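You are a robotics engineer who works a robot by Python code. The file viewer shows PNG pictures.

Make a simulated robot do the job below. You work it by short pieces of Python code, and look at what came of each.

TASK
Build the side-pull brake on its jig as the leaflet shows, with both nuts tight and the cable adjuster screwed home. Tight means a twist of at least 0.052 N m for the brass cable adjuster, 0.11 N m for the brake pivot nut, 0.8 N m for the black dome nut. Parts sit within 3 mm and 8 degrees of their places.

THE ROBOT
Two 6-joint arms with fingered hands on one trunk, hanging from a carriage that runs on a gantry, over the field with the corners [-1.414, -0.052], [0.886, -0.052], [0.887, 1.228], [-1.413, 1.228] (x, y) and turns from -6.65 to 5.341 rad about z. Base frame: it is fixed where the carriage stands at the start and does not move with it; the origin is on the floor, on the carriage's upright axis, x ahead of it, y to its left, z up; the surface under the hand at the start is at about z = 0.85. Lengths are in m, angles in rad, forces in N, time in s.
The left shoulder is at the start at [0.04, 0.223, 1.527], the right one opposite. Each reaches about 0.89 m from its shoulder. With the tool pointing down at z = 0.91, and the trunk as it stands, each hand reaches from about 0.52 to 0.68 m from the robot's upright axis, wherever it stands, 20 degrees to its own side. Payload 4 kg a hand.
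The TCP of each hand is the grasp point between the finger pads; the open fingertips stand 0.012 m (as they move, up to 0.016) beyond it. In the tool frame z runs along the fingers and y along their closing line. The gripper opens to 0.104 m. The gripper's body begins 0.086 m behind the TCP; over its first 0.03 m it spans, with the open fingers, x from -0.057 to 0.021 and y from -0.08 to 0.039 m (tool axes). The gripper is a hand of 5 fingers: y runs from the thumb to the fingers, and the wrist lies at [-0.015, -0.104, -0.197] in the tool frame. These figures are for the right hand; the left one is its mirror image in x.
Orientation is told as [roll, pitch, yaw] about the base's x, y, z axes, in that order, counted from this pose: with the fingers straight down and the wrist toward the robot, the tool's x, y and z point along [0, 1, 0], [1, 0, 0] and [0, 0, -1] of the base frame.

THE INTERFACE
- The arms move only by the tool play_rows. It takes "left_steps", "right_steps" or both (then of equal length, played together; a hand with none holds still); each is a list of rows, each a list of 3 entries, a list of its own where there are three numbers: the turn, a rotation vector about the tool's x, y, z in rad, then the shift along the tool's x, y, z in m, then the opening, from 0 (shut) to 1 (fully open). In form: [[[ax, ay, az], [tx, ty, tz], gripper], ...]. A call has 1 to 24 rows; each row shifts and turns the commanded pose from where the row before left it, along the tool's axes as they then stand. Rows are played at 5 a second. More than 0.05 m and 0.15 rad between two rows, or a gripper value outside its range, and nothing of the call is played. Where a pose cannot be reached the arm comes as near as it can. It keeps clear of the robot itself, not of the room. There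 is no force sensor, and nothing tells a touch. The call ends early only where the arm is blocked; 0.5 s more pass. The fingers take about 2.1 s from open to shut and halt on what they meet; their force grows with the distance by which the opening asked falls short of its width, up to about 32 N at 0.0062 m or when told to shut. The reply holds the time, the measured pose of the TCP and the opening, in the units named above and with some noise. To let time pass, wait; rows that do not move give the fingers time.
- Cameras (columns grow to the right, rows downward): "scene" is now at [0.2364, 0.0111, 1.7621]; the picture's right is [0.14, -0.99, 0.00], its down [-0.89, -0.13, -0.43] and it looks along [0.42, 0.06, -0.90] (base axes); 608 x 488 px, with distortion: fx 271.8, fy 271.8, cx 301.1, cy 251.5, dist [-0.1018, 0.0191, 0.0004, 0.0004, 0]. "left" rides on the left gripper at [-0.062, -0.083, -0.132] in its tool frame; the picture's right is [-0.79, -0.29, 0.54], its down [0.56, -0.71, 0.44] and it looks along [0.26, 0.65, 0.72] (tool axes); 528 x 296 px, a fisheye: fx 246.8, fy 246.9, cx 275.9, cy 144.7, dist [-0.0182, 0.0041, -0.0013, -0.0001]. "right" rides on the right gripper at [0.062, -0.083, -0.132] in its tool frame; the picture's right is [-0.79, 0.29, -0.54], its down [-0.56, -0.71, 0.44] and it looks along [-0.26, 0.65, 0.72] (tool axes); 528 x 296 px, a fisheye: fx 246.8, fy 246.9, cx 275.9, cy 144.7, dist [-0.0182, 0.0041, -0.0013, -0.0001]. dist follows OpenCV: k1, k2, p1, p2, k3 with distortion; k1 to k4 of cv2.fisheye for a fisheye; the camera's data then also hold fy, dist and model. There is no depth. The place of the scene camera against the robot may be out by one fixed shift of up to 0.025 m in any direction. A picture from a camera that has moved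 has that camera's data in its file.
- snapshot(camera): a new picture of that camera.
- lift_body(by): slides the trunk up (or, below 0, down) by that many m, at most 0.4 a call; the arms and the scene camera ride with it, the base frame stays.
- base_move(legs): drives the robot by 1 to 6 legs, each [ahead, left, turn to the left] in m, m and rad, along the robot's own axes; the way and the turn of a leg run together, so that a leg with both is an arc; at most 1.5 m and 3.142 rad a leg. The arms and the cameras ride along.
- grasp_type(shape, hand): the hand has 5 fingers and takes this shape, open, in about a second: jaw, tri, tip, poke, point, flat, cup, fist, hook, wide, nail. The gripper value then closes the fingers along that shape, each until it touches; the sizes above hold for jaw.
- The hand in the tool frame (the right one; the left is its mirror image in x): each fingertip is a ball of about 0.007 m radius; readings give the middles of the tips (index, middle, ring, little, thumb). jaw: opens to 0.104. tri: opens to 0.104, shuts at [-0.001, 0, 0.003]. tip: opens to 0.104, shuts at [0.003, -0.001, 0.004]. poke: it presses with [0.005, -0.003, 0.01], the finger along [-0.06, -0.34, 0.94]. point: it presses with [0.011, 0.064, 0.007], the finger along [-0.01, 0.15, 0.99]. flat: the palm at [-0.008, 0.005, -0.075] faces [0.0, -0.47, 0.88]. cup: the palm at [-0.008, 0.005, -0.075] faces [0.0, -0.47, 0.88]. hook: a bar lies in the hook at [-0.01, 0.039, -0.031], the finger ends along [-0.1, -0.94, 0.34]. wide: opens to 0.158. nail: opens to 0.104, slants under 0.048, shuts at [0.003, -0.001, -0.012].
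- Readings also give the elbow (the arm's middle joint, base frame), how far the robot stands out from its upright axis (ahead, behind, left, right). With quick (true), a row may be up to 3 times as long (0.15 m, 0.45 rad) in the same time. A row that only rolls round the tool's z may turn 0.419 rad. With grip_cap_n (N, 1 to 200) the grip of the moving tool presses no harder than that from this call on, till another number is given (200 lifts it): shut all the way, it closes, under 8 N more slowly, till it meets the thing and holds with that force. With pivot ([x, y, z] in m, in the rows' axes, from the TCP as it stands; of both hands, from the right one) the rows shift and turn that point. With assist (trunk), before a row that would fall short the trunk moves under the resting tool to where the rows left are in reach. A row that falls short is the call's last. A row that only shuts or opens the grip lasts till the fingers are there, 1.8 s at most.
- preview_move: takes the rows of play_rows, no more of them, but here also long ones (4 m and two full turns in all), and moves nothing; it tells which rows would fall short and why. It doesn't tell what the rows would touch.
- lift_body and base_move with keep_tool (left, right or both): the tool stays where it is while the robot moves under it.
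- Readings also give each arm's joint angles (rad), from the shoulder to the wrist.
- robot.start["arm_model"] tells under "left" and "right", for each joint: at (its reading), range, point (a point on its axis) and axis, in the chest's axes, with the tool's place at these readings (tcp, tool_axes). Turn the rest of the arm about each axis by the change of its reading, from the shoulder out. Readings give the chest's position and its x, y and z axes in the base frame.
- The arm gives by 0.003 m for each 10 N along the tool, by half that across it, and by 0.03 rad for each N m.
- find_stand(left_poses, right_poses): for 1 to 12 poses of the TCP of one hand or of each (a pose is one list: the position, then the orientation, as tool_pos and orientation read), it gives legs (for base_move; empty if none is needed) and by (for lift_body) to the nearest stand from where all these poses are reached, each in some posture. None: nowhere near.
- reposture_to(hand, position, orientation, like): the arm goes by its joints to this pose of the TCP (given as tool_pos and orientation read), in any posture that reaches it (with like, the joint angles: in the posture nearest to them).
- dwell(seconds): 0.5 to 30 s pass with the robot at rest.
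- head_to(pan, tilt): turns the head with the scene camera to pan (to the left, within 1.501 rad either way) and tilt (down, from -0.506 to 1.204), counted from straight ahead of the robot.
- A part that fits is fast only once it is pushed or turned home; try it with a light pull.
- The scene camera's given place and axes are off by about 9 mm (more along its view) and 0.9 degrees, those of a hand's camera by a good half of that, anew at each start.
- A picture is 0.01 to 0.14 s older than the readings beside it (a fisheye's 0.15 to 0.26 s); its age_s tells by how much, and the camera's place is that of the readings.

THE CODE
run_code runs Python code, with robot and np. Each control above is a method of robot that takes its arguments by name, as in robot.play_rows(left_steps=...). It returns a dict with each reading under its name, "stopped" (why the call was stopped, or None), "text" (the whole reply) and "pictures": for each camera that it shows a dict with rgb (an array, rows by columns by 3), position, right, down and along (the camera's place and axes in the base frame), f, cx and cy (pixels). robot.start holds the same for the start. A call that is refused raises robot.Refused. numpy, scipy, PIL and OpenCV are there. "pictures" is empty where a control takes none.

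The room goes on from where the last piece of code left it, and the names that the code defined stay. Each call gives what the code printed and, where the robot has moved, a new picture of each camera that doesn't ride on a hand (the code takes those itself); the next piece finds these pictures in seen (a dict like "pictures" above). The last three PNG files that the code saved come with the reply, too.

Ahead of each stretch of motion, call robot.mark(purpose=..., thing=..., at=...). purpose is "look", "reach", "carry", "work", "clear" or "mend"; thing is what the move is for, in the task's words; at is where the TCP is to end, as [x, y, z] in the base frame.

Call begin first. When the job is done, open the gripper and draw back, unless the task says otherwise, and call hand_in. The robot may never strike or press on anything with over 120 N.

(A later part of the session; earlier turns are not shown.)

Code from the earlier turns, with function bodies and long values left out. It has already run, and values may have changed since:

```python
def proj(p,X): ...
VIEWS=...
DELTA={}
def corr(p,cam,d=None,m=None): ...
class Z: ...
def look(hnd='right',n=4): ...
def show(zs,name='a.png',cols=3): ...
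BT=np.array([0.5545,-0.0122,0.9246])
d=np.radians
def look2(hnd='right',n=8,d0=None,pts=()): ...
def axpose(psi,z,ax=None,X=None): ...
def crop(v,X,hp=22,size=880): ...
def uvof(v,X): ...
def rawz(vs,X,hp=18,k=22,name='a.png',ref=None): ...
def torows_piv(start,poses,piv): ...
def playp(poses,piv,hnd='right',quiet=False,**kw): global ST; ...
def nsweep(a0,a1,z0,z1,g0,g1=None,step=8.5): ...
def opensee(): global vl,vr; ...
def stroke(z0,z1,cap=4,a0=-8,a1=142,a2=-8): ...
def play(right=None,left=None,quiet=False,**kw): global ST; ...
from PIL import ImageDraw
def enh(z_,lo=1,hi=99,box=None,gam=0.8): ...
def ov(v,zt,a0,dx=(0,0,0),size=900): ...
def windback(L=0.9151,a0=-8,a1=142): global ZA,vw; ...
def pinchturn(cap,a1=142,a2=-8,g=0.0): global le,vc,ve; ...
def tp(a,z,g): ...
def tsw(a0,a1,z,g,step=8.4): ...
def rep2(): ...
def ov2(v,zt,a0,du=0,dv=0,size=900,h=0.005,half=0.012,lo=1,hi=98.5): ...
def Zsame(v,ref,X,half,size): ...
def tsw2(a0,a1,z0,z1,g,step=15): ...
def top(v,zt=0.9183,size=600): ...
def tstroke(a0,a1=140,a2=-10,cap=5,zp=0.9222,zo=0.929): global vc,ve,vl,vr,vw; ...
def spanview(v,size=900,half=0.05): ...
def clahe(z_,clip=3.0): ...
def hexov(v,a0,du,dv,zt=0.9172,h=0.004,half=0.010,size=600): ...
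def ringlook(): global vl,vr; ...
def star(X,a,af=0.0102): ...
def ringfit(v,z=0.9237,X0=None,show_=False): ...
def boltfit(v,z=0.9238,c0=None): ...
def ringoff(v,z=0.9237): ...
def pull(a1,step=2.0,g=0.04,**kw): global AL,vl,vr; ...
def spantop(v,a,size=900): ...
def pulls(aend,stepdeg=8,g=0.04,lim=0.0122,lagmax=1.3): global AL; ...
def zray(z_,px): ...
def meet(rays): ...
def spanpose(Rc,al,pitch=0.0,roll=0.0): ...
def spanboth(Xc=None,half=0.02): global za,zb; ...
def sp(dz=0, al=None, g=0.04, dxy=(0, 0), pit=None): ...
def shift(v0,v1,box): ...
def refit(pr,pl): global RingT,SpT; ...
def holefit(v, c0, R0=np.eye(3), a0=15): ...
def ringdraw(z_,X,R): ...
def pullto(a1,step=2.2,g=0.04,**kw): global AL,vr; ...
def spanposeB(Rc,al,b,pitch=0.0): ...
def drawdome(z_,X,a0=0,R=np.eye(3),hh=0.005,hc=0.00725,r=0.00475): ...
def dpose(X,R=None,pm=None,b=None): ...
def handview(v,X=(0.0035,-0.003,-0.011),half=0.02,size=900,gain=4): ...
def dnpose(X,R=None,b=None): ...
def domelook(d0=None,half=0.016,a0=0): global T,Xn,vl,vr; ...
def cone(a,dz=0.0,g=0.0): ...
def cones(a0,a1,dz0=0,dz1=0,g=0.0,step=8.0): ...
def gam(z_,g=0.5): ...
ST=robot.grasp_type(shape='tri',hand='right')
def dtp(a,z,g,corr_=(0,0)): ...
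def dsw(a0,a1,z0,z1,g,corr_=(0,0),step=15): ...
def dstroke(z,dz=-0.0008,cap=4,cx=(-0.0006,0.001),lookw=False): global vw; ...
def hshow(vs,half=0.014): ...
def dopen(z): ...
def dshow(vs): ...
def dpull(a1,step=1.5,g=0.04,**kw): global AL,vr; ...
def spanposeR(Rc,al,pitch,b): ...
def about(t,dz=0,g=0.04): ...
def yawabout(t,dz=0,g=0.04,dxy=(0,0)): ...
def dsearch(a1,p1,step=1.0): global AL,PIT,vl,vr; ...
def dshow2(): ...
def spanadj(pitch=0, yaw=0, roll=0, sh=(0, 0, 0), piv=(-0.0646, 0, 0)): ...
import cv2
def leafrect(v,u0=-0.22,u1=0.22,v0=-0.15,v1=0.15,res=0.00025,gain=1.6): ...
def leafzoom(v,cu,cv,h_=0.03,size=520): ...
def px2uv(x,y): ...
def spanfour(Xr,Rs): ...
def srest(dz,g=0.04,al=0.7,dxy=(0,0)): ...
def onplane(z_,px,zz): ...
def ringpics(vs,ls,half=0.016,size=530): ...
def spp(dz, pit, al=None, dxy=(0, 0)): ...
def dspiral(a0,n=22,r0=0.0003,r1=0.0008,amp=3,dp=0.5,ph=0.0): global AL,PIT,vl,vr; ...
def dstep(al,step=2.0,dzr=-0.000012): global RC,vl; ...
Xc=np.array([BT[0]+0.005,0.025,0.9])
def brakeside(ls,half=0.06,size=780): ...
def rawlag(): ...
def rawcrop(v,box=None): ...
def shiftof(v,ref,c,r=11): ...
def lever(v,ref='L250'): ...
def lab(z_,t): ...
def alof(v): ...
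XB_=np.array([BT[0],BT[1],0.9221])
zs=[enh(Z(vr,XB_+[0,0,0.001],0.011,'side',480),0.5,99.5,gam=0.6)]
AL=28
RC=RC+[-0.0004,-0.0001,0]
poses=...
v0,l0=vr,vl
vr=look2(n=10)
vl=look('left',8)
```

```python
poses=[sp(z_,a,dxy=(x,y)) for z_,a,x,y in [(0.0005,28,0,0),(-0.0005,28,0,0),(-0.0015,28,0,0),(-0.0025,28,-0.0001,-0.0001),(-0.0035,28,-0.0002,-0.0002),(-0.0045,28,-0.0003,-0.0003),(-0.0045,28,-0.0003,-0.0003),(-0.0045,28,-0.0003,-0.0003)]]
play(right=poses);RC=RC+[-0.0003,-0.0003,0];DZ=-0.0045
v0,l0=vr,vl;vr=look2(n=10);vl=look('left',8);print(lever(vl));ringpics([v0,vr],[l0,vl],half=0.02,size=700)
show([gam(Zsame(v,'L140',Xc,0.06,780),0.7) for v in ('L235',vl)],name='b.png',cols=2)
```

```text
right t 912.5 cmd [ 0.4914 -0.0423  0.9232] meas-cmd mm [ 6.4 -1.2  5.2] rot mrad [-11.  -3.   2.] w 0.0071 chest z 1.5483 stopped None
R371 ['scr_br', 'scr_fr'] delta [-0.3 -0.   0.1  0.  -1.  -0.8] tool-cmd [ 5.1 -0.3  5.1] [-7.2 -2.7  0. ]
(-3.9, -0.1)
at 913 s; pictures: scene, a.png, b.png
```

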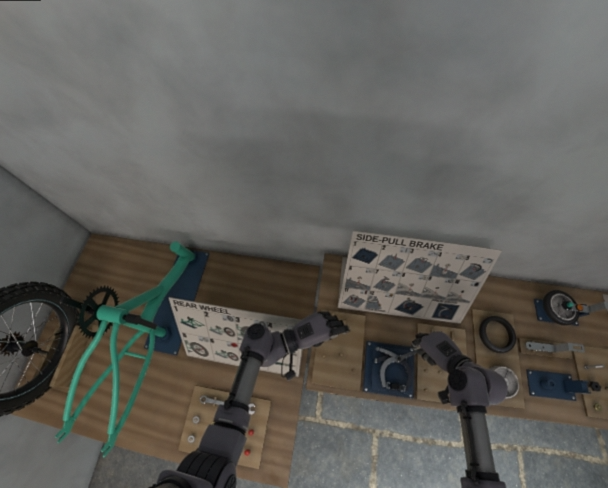

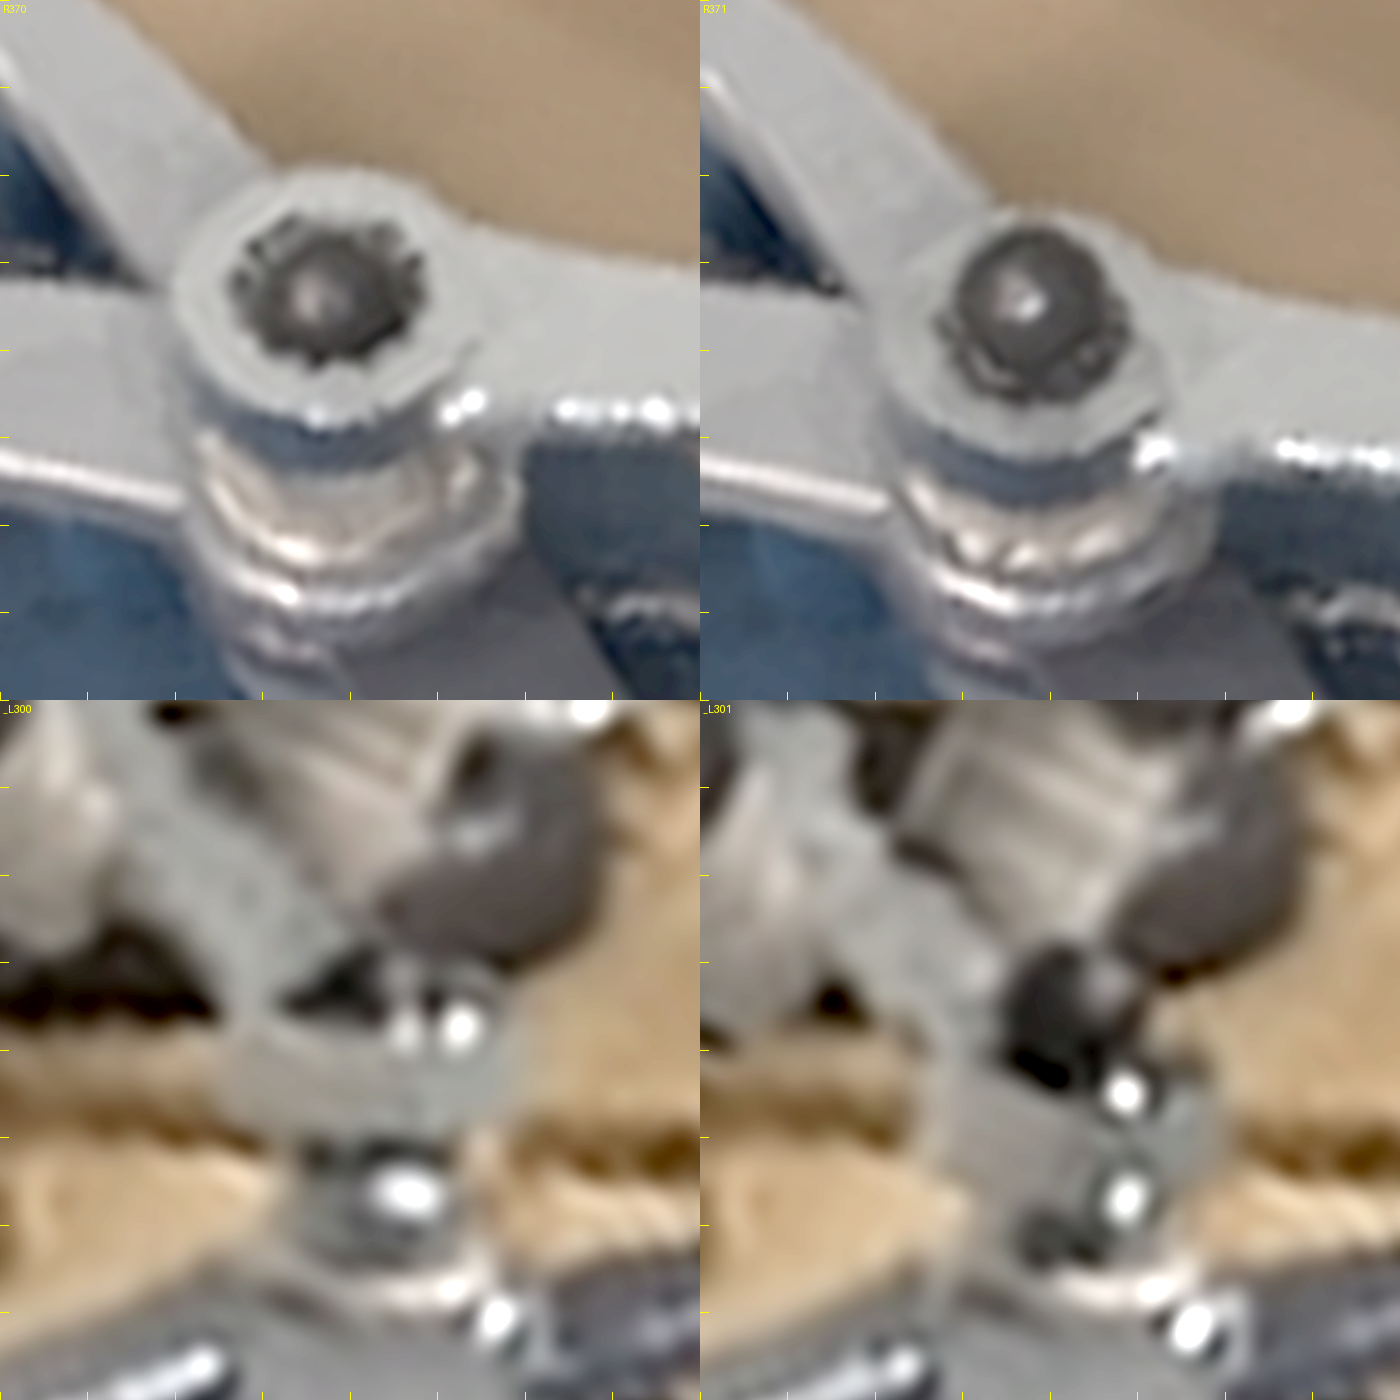

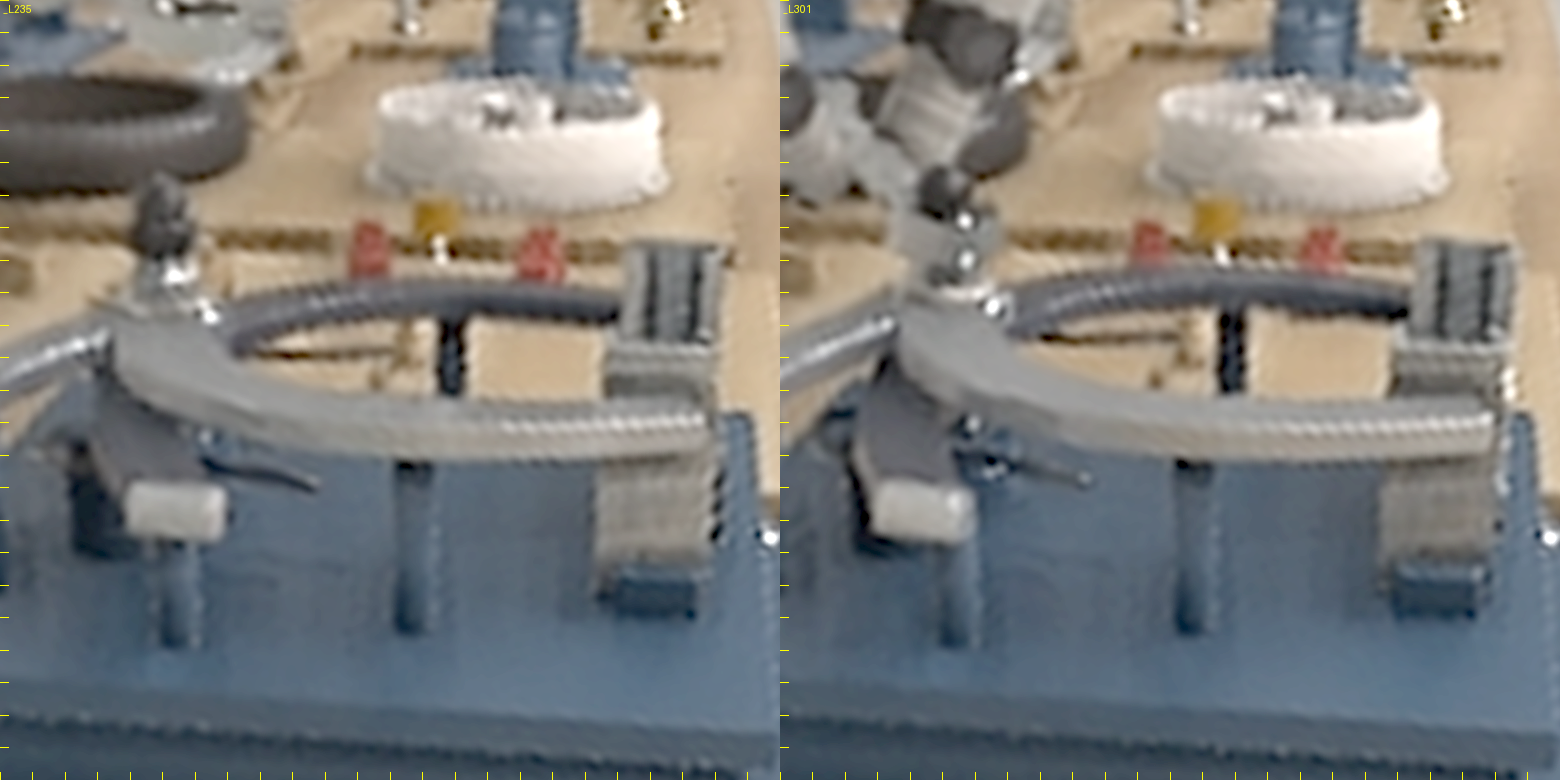

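```python
robot.mark(purpose='mend',thing='brake bolt back into its pocket',at=list(sp(DZ,36)[0]))
XPV=np.array([BT[0],BT[1],0.910])
def pivz(v,ref='L235'):
    out=[]
    for X_,box in ((XPV+[0.0,0.028,-0.004],(130,230,80,320)),(XPV+[0,-0.02,-0.004],(150,260,110,280))):
        A=np.array(Zsame(ref,'L140',X_,0.02,400).im).astype(np.float32).mean(2);B=np.array(Zsame(v,'L140',X_,0.02,400).im).astype(np.float32).mean(2)
        m=cv2.matchTemplate(B,A[box[0]:box[1],box[2]:box[3]],cv2.TM_CCOEFF_NORMED);_,mx,_,l_=cv2.minMaxLoc(m);out.append(((l_[0]-box[2])/10,-(l_[1]-box[0])/10))
    return out
print('now',pivz(vl),'L250',pivz('L250'))
LV=[vl]
for a in (31,33.5,36):
    play(right=[sp(DZ,(a+AL)/2),sp(DZ,a),sp(DZ,a),sp(DZ,a)],quiet=True);AL=a;vl=look('left',8);LV.append(vl);lv=lever(vl);pz=pivz(vl);print(a,lv,pz)
    if lv[0]>-1.0 or pz[0][1]<0.7:break
vr=look2(n=8)
show([gam(Zsame(v,'L140',Xc,0.06,780),0.7) for v in LV],cols=2)
```

```text
now [(0.7, 2.2), (-3.9, -0.2)] L250 [(-0.4, 0.1), (1.5, 0.8)]
31 (-3.8, 0.1) [(0.5, 2.1), (0.2, 1.4)]
33.5 (-3.7, -0.2) [(0.8, 2.3), (-3.8, -0.1)]
36 (-3.8, 0.0) [(0.9, 2.3), (0.5, 1.4)]
R372 ['scr_br', 'scr_fr'] delta [-0.  -0.2  0.3  0.4 -0.3 -0.7] tool-cmd [ 5.3 -0.9  3.4] [-8.  -1.8  2.5]
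at 915 s; pictures: scene, a.png
```

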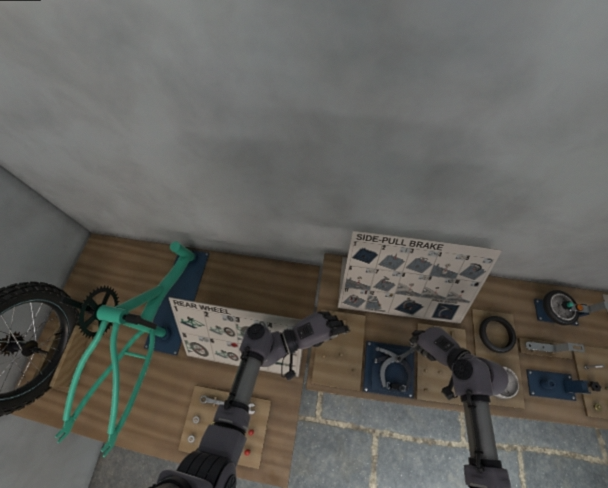

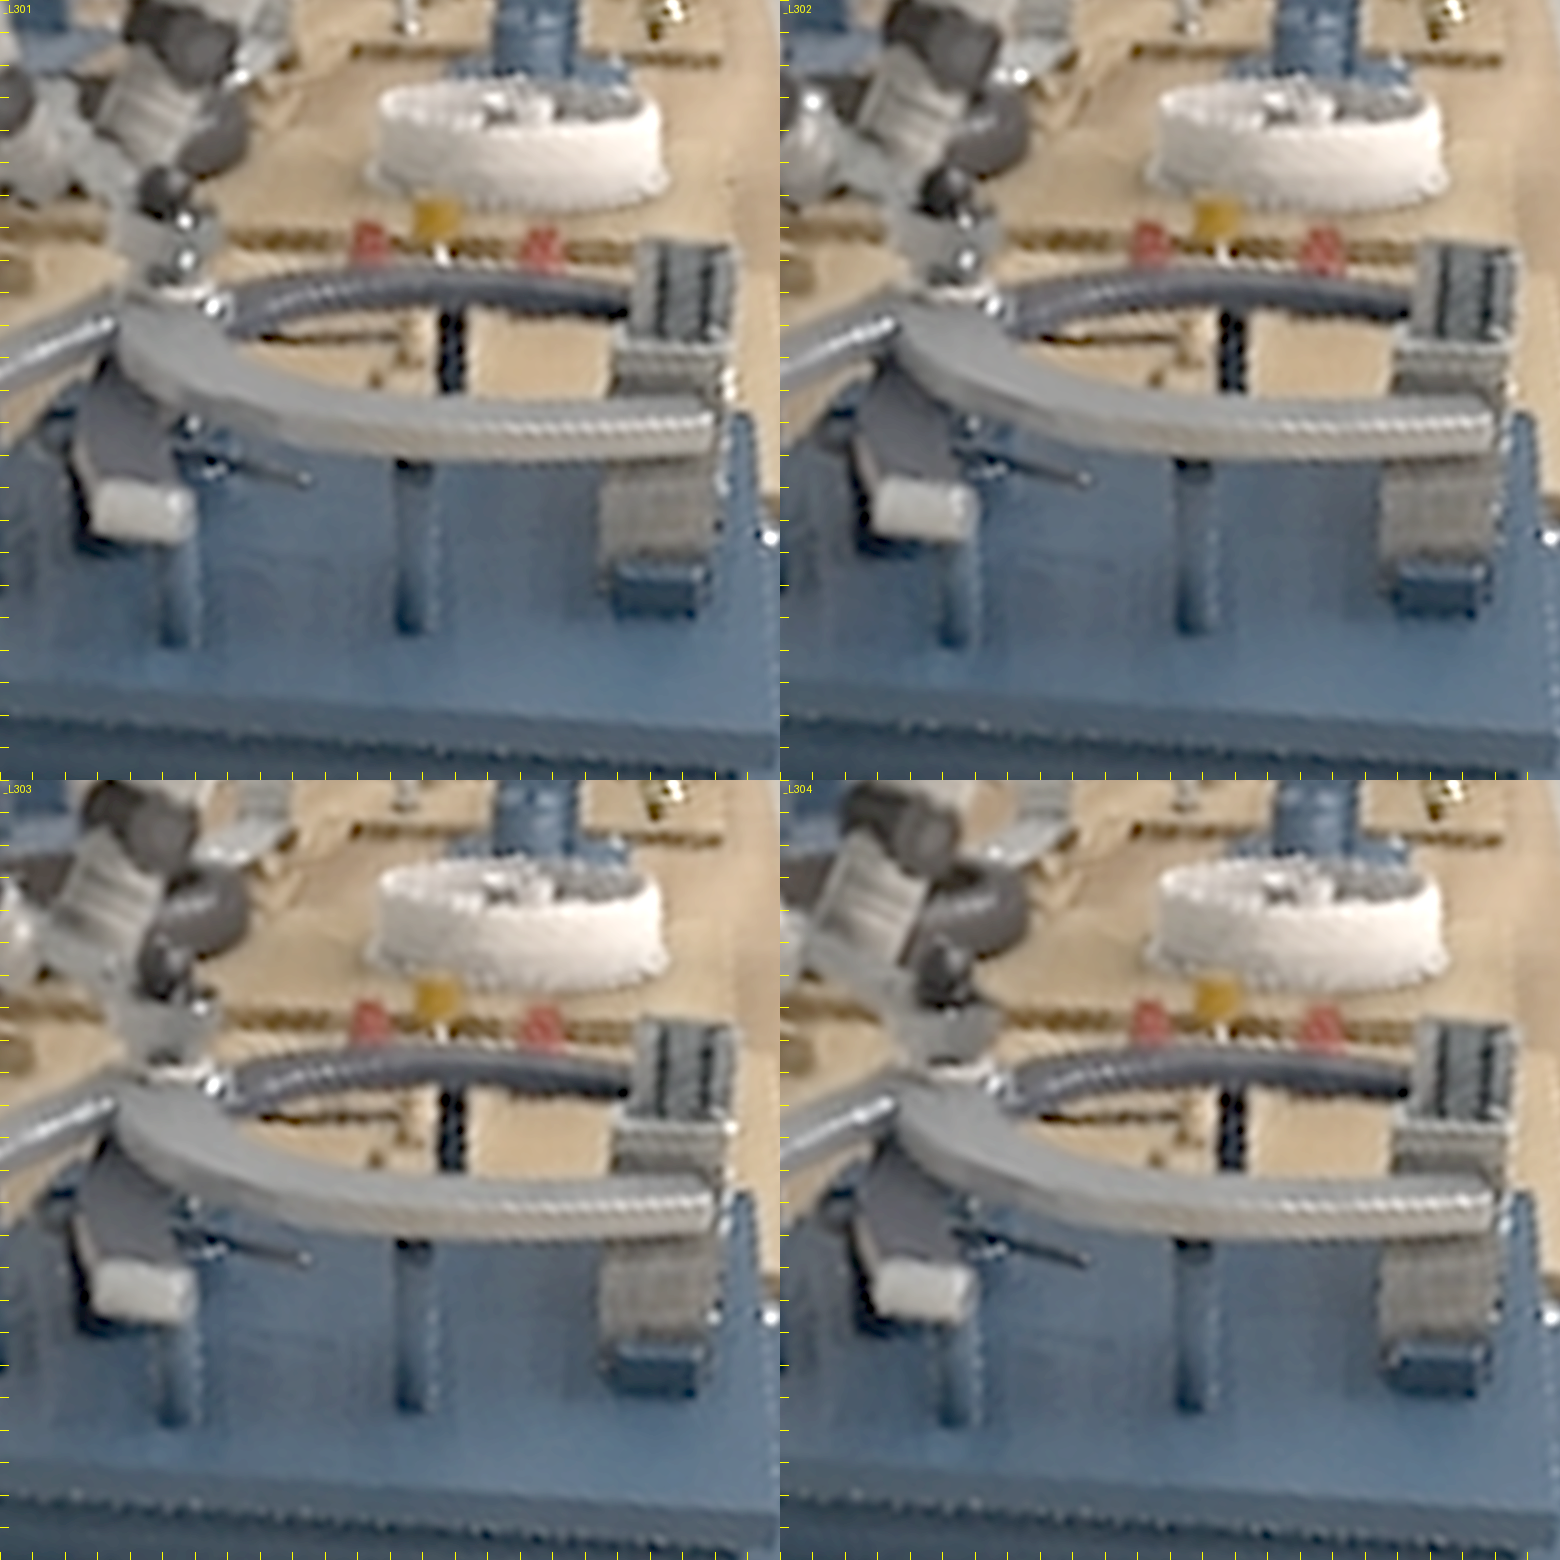

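```python
XT_=np.array([BT[0]+0.0007,BT[1]+0.0006,0.9271])
show([enh(Z(v,XT_,0.011,'top',640),0.5,99.5,gam=0.6) for v in ('R370','R371','R372')]+[enh(Zsame(v,'L140',XT_+[0,0,-0.004],0.016,640),0.5,99.5) for v in ('L300','L301','L304')],cols=3)
print(ST['right_fingertips'],ST['right_width'])
```

```text
[[0.0061, 0.0111, 0.0035], [-0.0089, 0.0091, 0.0041], [-0.0271, -0.0043, -0.0654], [-0.0431, -0.0073, -0.0703], [0.0007, -0.0094, 0.0019]] 0.0071
at 915 s; pictures: a.png
```

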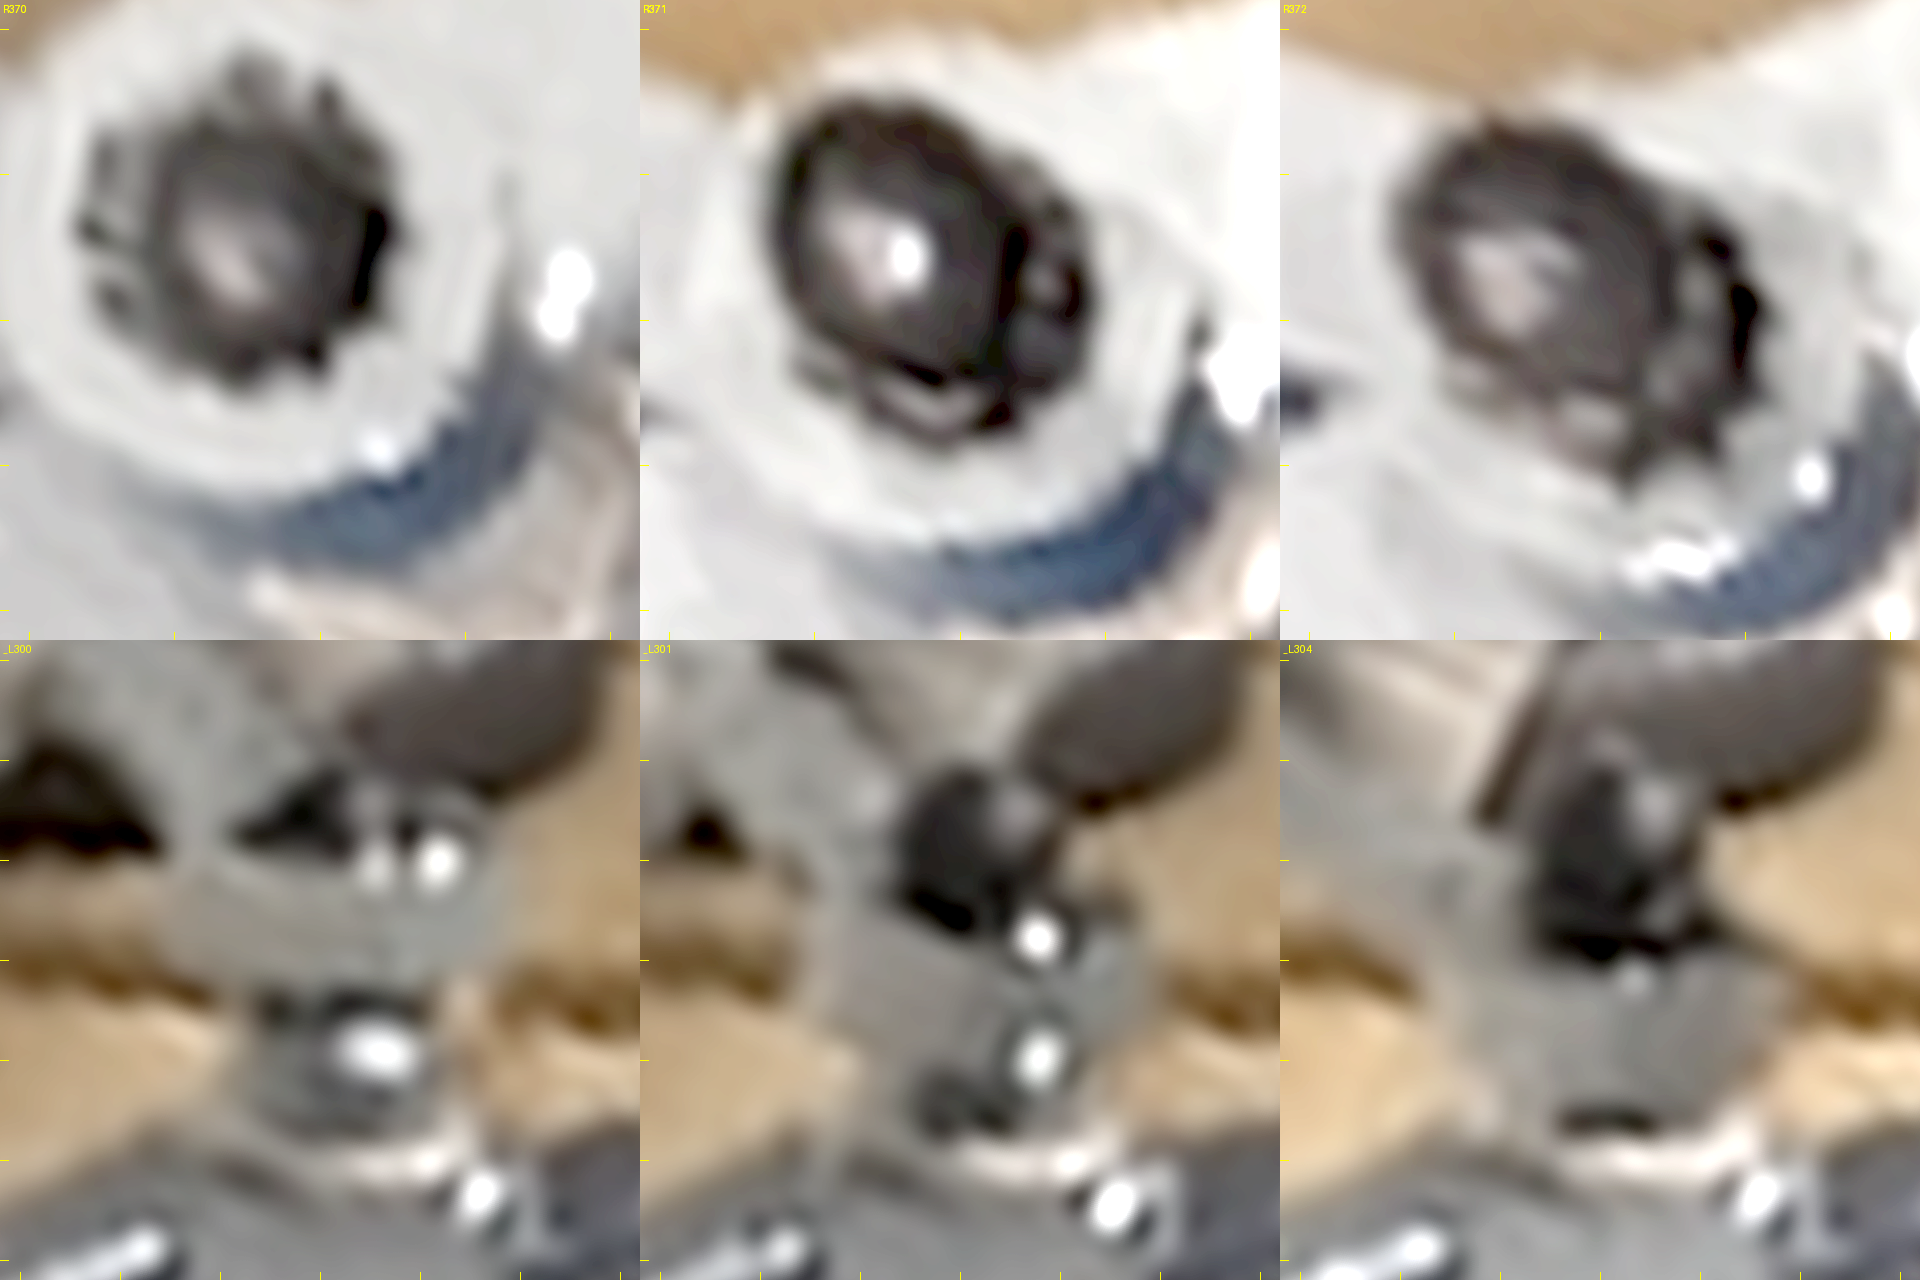

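```python
Xk=np.array([BT[0],BT[1],0.893]);c_=[]
for k,(cam,p) in list(VIEWS.items()):
    if k[0] in 'RL' and k[1:].isdigit() and int(k[1:])<(60 if k[0]=='R' else 30):
        q=corr(p,cam,DELTA[k]) if k in DELTA else p;dd=Xk-np.array(q['position'])
        u_=np.array(proj(q,Xk[None]))
        u_=u_.ravel()
        if np.linalg.norm(dd)<0.27 and 0<u_[0]<528 and 0<u_[1]<296:c_.append(k)
print(c_)
show([gam(Z(v,Xk+[0,0,0.004],0.022,'side',280),0.7) for v in c_[:49]],cols=7)
```

```text
['R3', 'R5', 'L3', 'R6', 'L4', 'R7', 'L5', 'R8', 'L6', 'R9', 'L7', 'R10', 'L8', 'R11', 'L9', 'R12', 'L10', 'R13', 'L11', 'R14', 'L12', 'R15', 'L13', 'R16', 'L14', 'R17', 'L15', 'R18', 'L16', 'R19', 'L17', 'R20', 'L18', 'R21', 'L19', 'R22', 'R23', 'R24', 'R25', 'R26', 'R27', 'L20', 'R28', 'L21', 'R29', 'L22', 'R30', 'L23', 'L24', 'R34', 'L25', 'R35', 'L26', 'R36', 'L27', 'R37', 'L28', 'L29']
at 915 s; pictures: a.png
```

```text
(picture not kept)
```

```python
Xk=np.array([BT[0]-0.021,BT[1]-0.008,0.895])
zs=[gam(Z(v,Xk,0.016,'top',480),0.55) for v in ('R320','R322','R323','R368','R369','R370','R371','R372')]
Xk2=np.array([BT[0]+0.021,BT[1]-0.006,0.895])
zs+=[gam(Zsame(v,'L140',Xk2,0.02,480),0.55) for v in ('L235','L250','L298','L304')]
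zs+=[gam(Z(v,np.array([BT[0],BT[1],0.895]),0.045,'top',480),0.7) for v in ('R30','R34','R35','R36')]
show(zs,cols=4)
```

```text
at 915 s; pictures: a.png
```

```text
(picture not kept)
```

```python
LV=[vl]
for a in (38,40,42):
    play(right=[sp(DZ,a),sp(DZ,a),sp(DZ,a)],quiet=True);AL=a;vl=look('left',8);LV.append(vl);lv=lever(vl);pz=pivz(vl);print(a,lv,pz,ST['right_fingertips'])
    if lv[0]>-2.5 or pz[0][1]<1.2:break
vr=look2(n=8)
show([gam(Zsame(v,'L140',Xc,0.06,780),0.7) for v in LV],cols=2)
```

```text
38 (-3.8, -0.2) [(1.0, 2.3), (0.4, 1.4)] [[0.0061, 0.0111, 0.0035], [-0.0089, 0.0091, 0.0041], [-0.0271, -0.0043, -0.0654], [-0.0431, -0.0073, -0.0703], [0.0007, -0.0094, 0.0019]]
40 (-3.6, -0.2) [(1.0, 2.3), (0.4, 1.4)] [[0.0061, 0.0111, 0.0035], [-0.0089, 0.0091, 0.0041], [-0.0271, -0.0043, -0.0654], [-0.0431, -0.0073, -0.0703], [0.0007, -0.0094, 0.0019]]
42 (-2.5, -0.2) [(0.7, 2.4), (-1.8, 0.4)] [[0.0061, 0.0113, 0.0045], [-0.0089, 0.0091, 0.0041], [-0.0271, -0.0043, -0.0654], [-0.0431, -0.0073, -0.0703], [0.0007, -0.0094, 0.0019]]
R373 ['scr_br', 'scr_fr'] delta [ 0.1  0.1  0.4 -0.1  0.2 -0.4] tool-cmd [ 4.9 -0.4  3.3] [-8.7 -3.3 -1.1]
at 917 s; pictures: scene, a.png
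```

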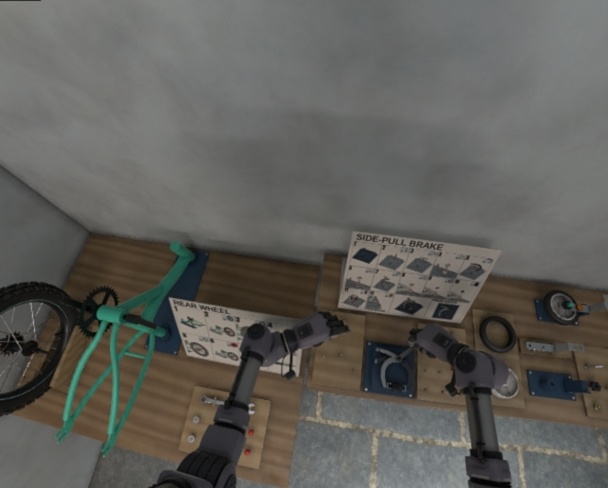

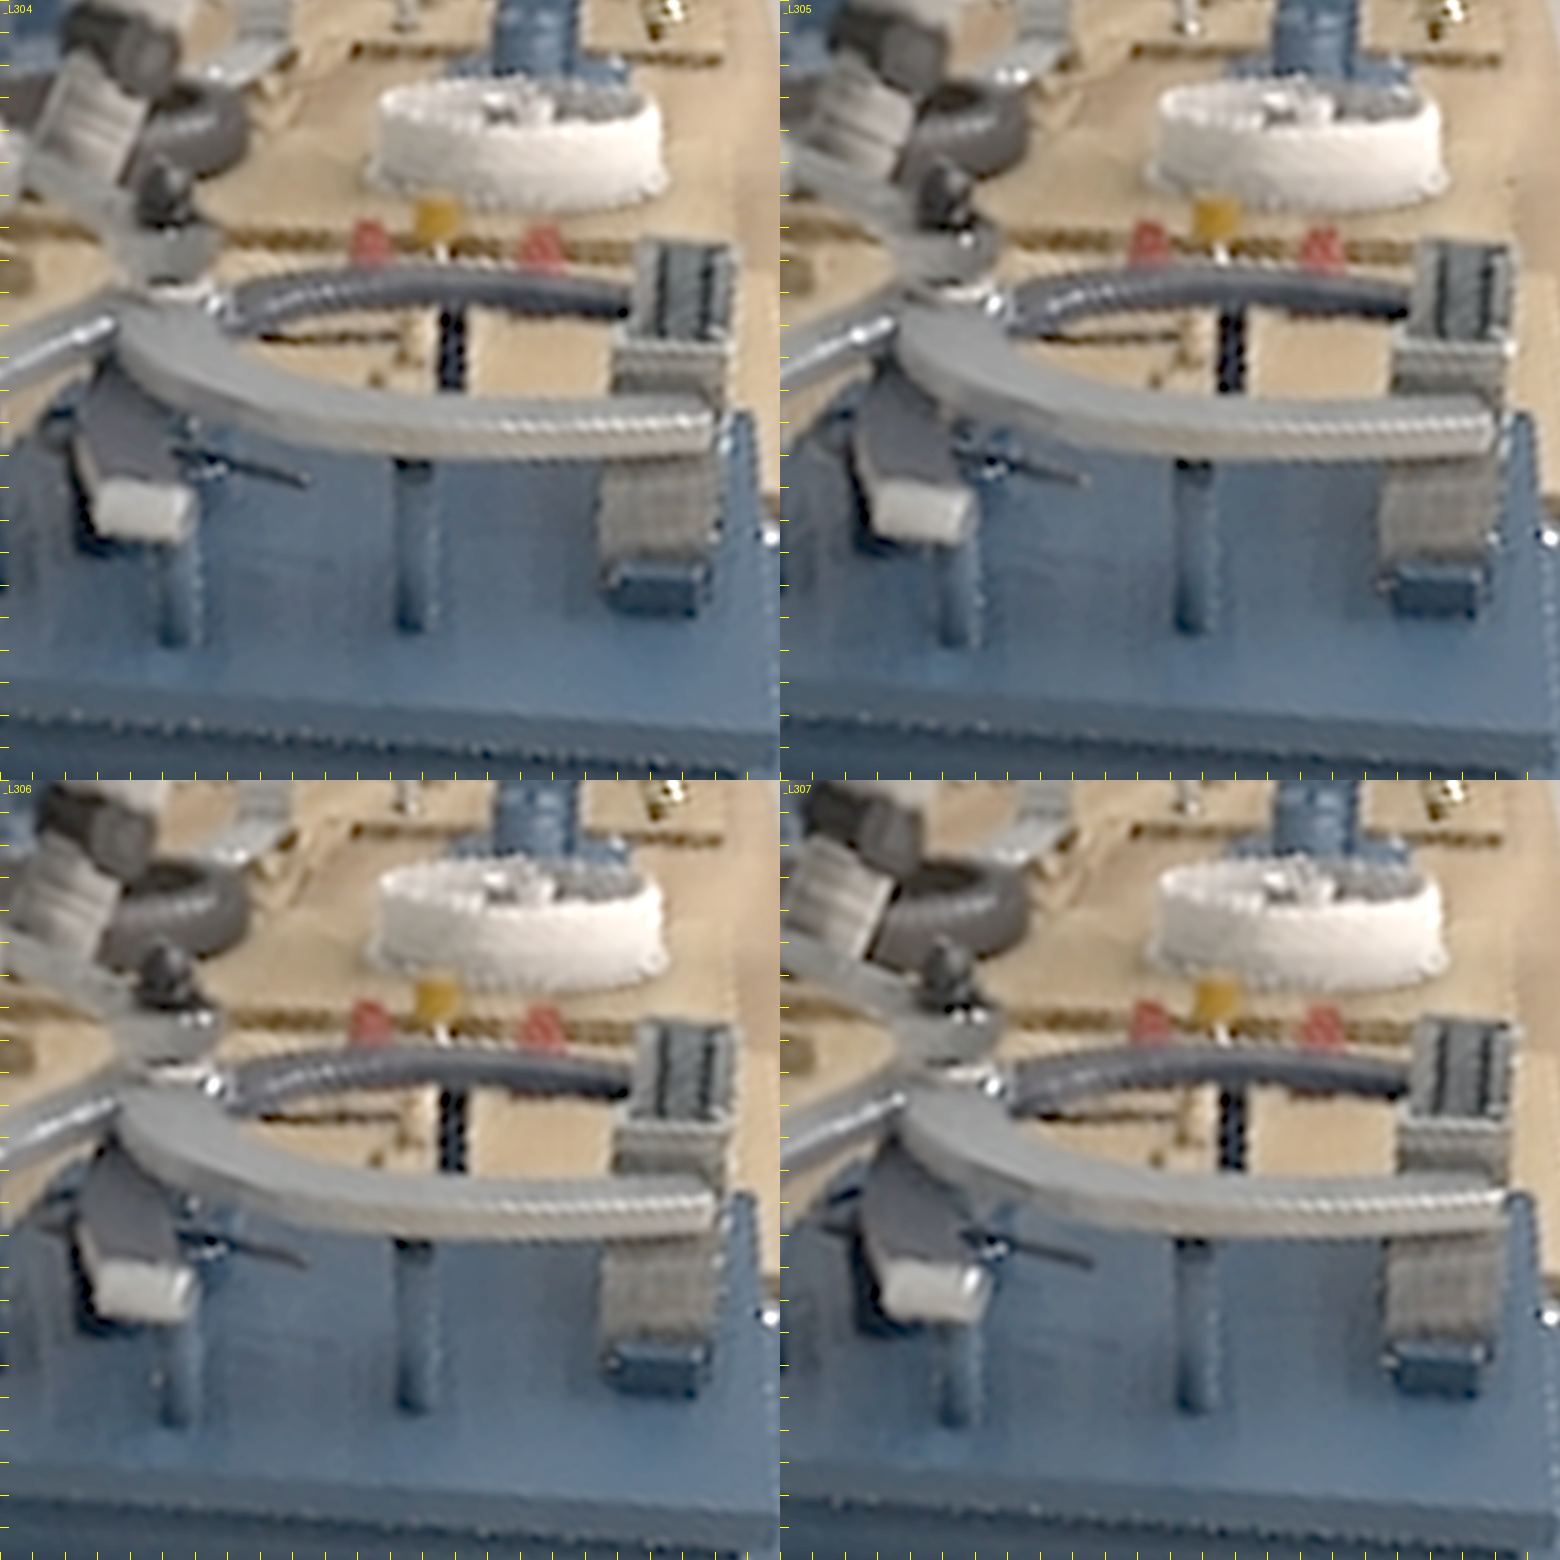

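```python
LV=[vl]
for a,z_ in ((43.3,-0.0055),(44.5,-0.0065)):
    play(right=[sp(z_,a),sp(z_,a),sp(z_,a)],quiet=True);AL=a;DZ=z_;vl=look('left',8);LV.append(vl);lv=lever(vl);pz=pivz(vl);print(a,lv,pz,ST['right_fingertips'])
    if pz[0][1]<1.0:break
vr=look2(n=8)
show([gam(Zsame(v,'L140',Xc,0.06,780),0.7) for v in LV+['L235']],cols=2)
```

```text
43.3 (-0.6, -0.3) [(0.5, 2.5), (-0.9, 0.4)] [[0.0061, 0.0113, 0.0045], [-0.0089, 0.0091, 0.0041], [-0.0271, -0.0043, -0.0654], [-0.0431, -0.0073, -0.0703], [0.0007, -0.0094, 0.0019]]
44.5 (0.8, -0.4) [(0.4, 2.6), (-0.9, 0.1)] [[0.0061, 0.0113, 0.0045], [-0.0089, 0.0091, 0.0041], [-0.0271, -0.0043, -0.0654], [-0.0431, -0.0073, -0.0703], [0.0003, -0.0098, 0.0022]]
R374 ['scr_br', 'scr_fr'] delta [ 0.2 -0.1 -0.1  0.3  0.2 -0.3] tool-cmd [ 5.3 -0.1  3.6] [-9.2 -5.   1.6]
at 919 s; pictures: scene, a.png
```

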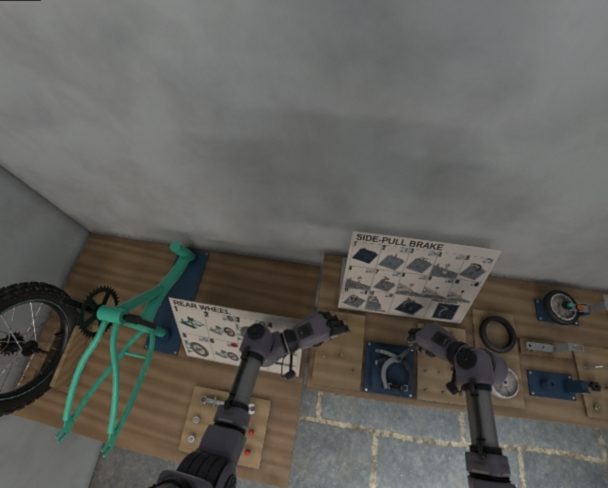

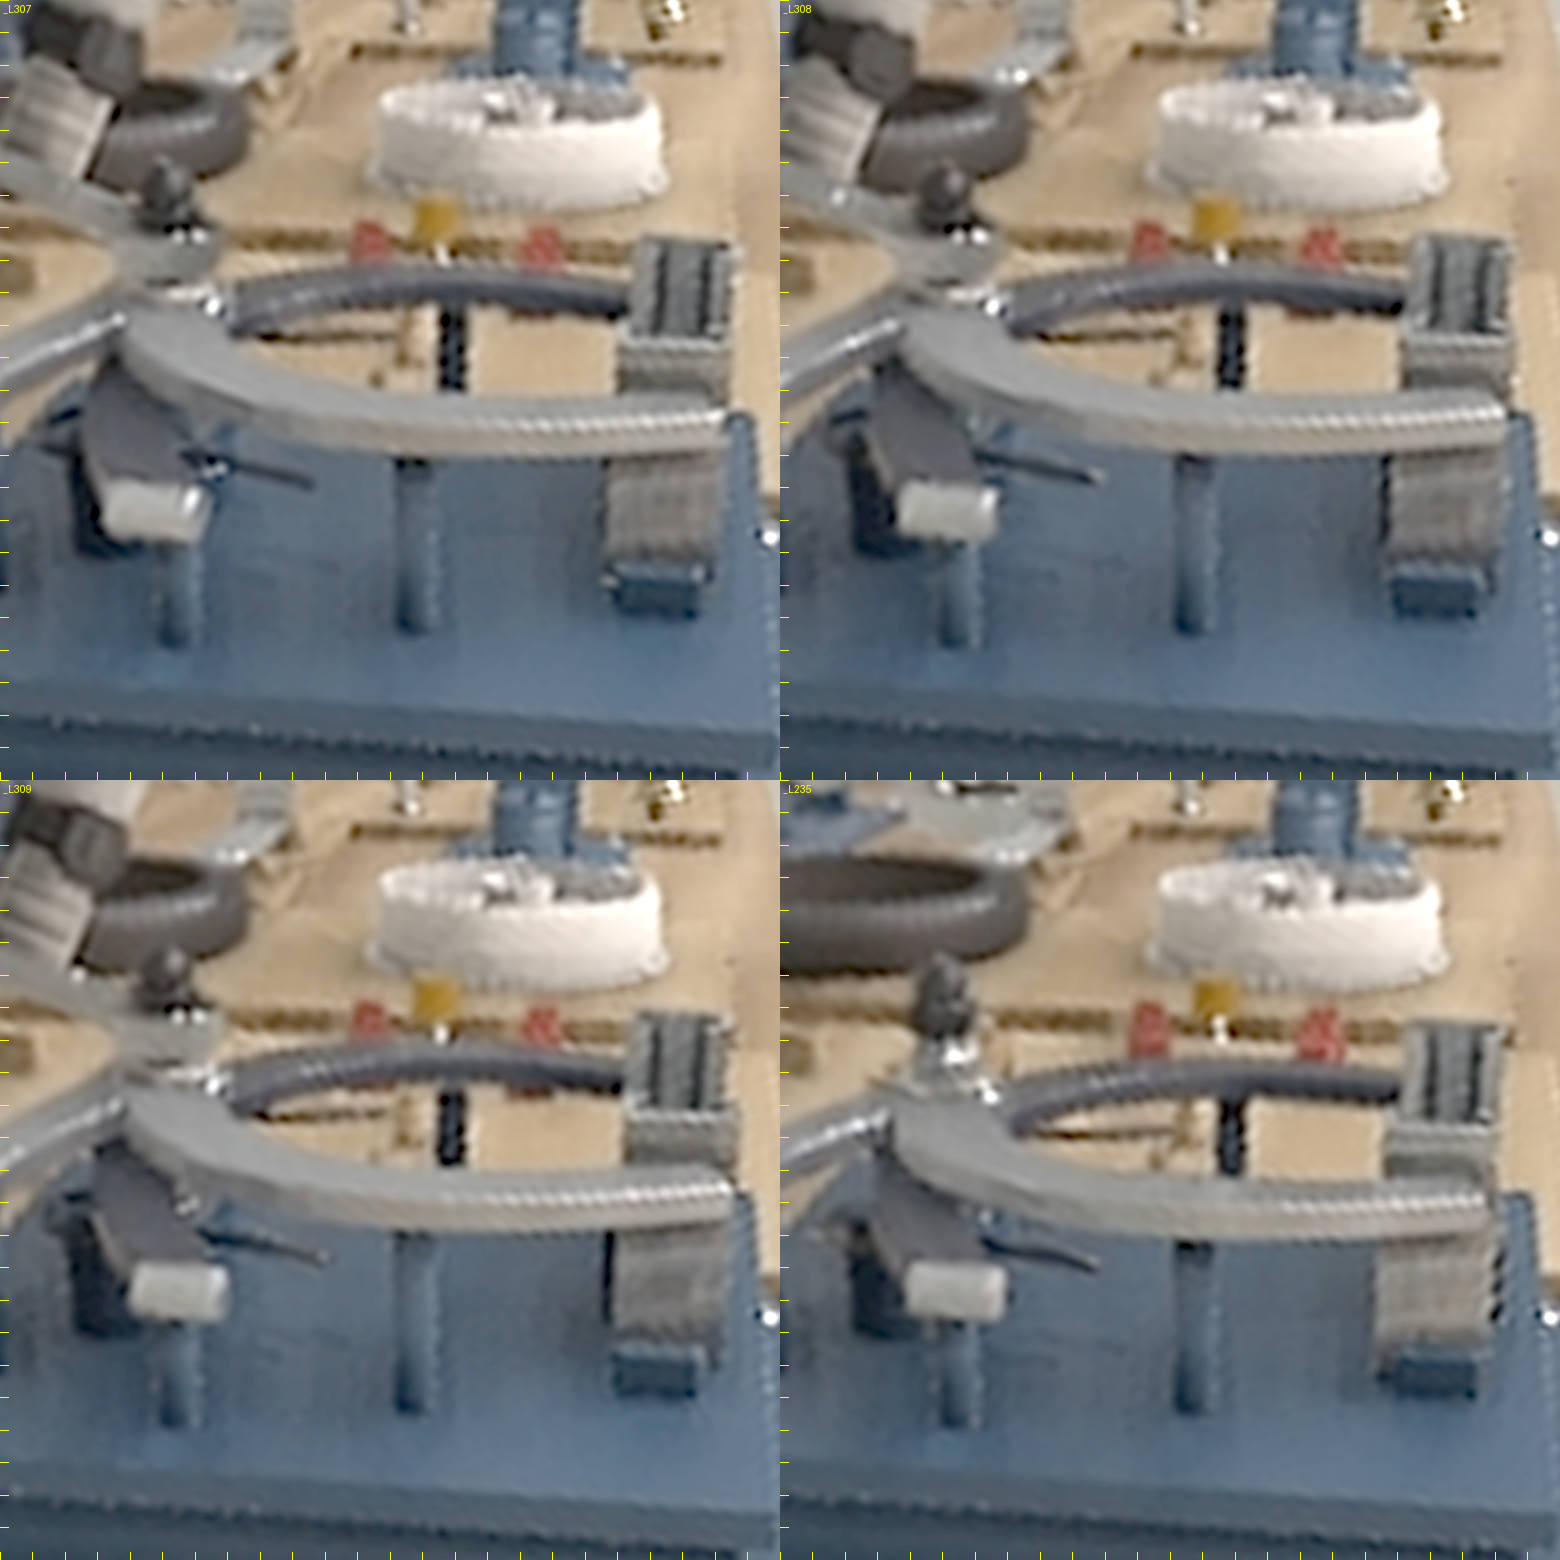

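```python
def washz(v):
    out=[]
    for X_,box in ((XPV+[0.0,0.012,-0.004],(150,260,190,330)),(XPV+[0,-0.001,0.014],(130,215,150,280))):
        A=np.array(Zsame('L235','L140',X_,0.02,400).im).astype(np.float32).mean(2);B=np.array(Zsame(v,'L140',X_,0.02,400).im).astype(np.float32).mean(2)
        y0,y1,x0,x1=box;m=cv2.matchTemplate(B[y0-45:y1+25,x0-30:x1+30],A[y0:y1,x0:x1],cv2.TM_CCOEFF_NORMED);_,mx,_,l_=cv2.minMaxLoc(m);out.append(((l_[0]-30)/10,-(l_[1]-45)/10,round(mx,2)))
    return out
for v in ('L250','L298','L304','L307','L309'):print(v,washz(v))
LV=[vl];DZ=-0.006
for a,dx,dy in ((42,-0.0003,-0.0008),(40,-0.0005,-0.0016)):
    play(right=[sp(DZ,a,dxy=(dx,dy))]*3,quiet=True);AL=a;vl=look('left',8);LV.append(vl);lv=lever(vl);pz=pivz(vl);print(a,lv,pz,washz(vl))
    if pz[0][1]<1.0:break
RC=RC+[dx,dy,0];vr=look2(n=8)
show([gam(Zsame(v,'L140',Xc,0.06,780),0.7) for v in LV+['L235']],cols=2)
```

```text
L250 [(-0.5, 0.1, 0.96), (0.4, 3.2, 0.44)]
L298 [(1.4, 2.0, 0.84), (1.7, 0.7, 0.76)]
L304 [(1.5, 2.4, 0.86), (0.8, 1.6, 0.78)]
L307 [(3.0, 2.6, 0.76), (1.0, 1.4, 0.77)]
L309 [(0.4, 2.7, 0.89), (0.8, 1.2, 0.79)]
42 (0.6, -0.1) [(0.5, 2.8), (-1.1, 0.4)] [(0.3, 2.8, 0.85), (0.6, 1.0, 0.77)]
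40 (0.0, 2.9) [(0.2, 2.1), (3.5, 3.3)] [(1.1, 2.2, 0.86), (1.0, 0.5, 0.65)]
R375 ['scr_br', 'scr_fr'] delta [ 0.   0.6  0.4 -1.3  0.  -0.2] tool-cmd [ 5.3 -0.1  4. ] [-7.4  4.4  5.1]
at 921 s; pictures: scene, a.png
```

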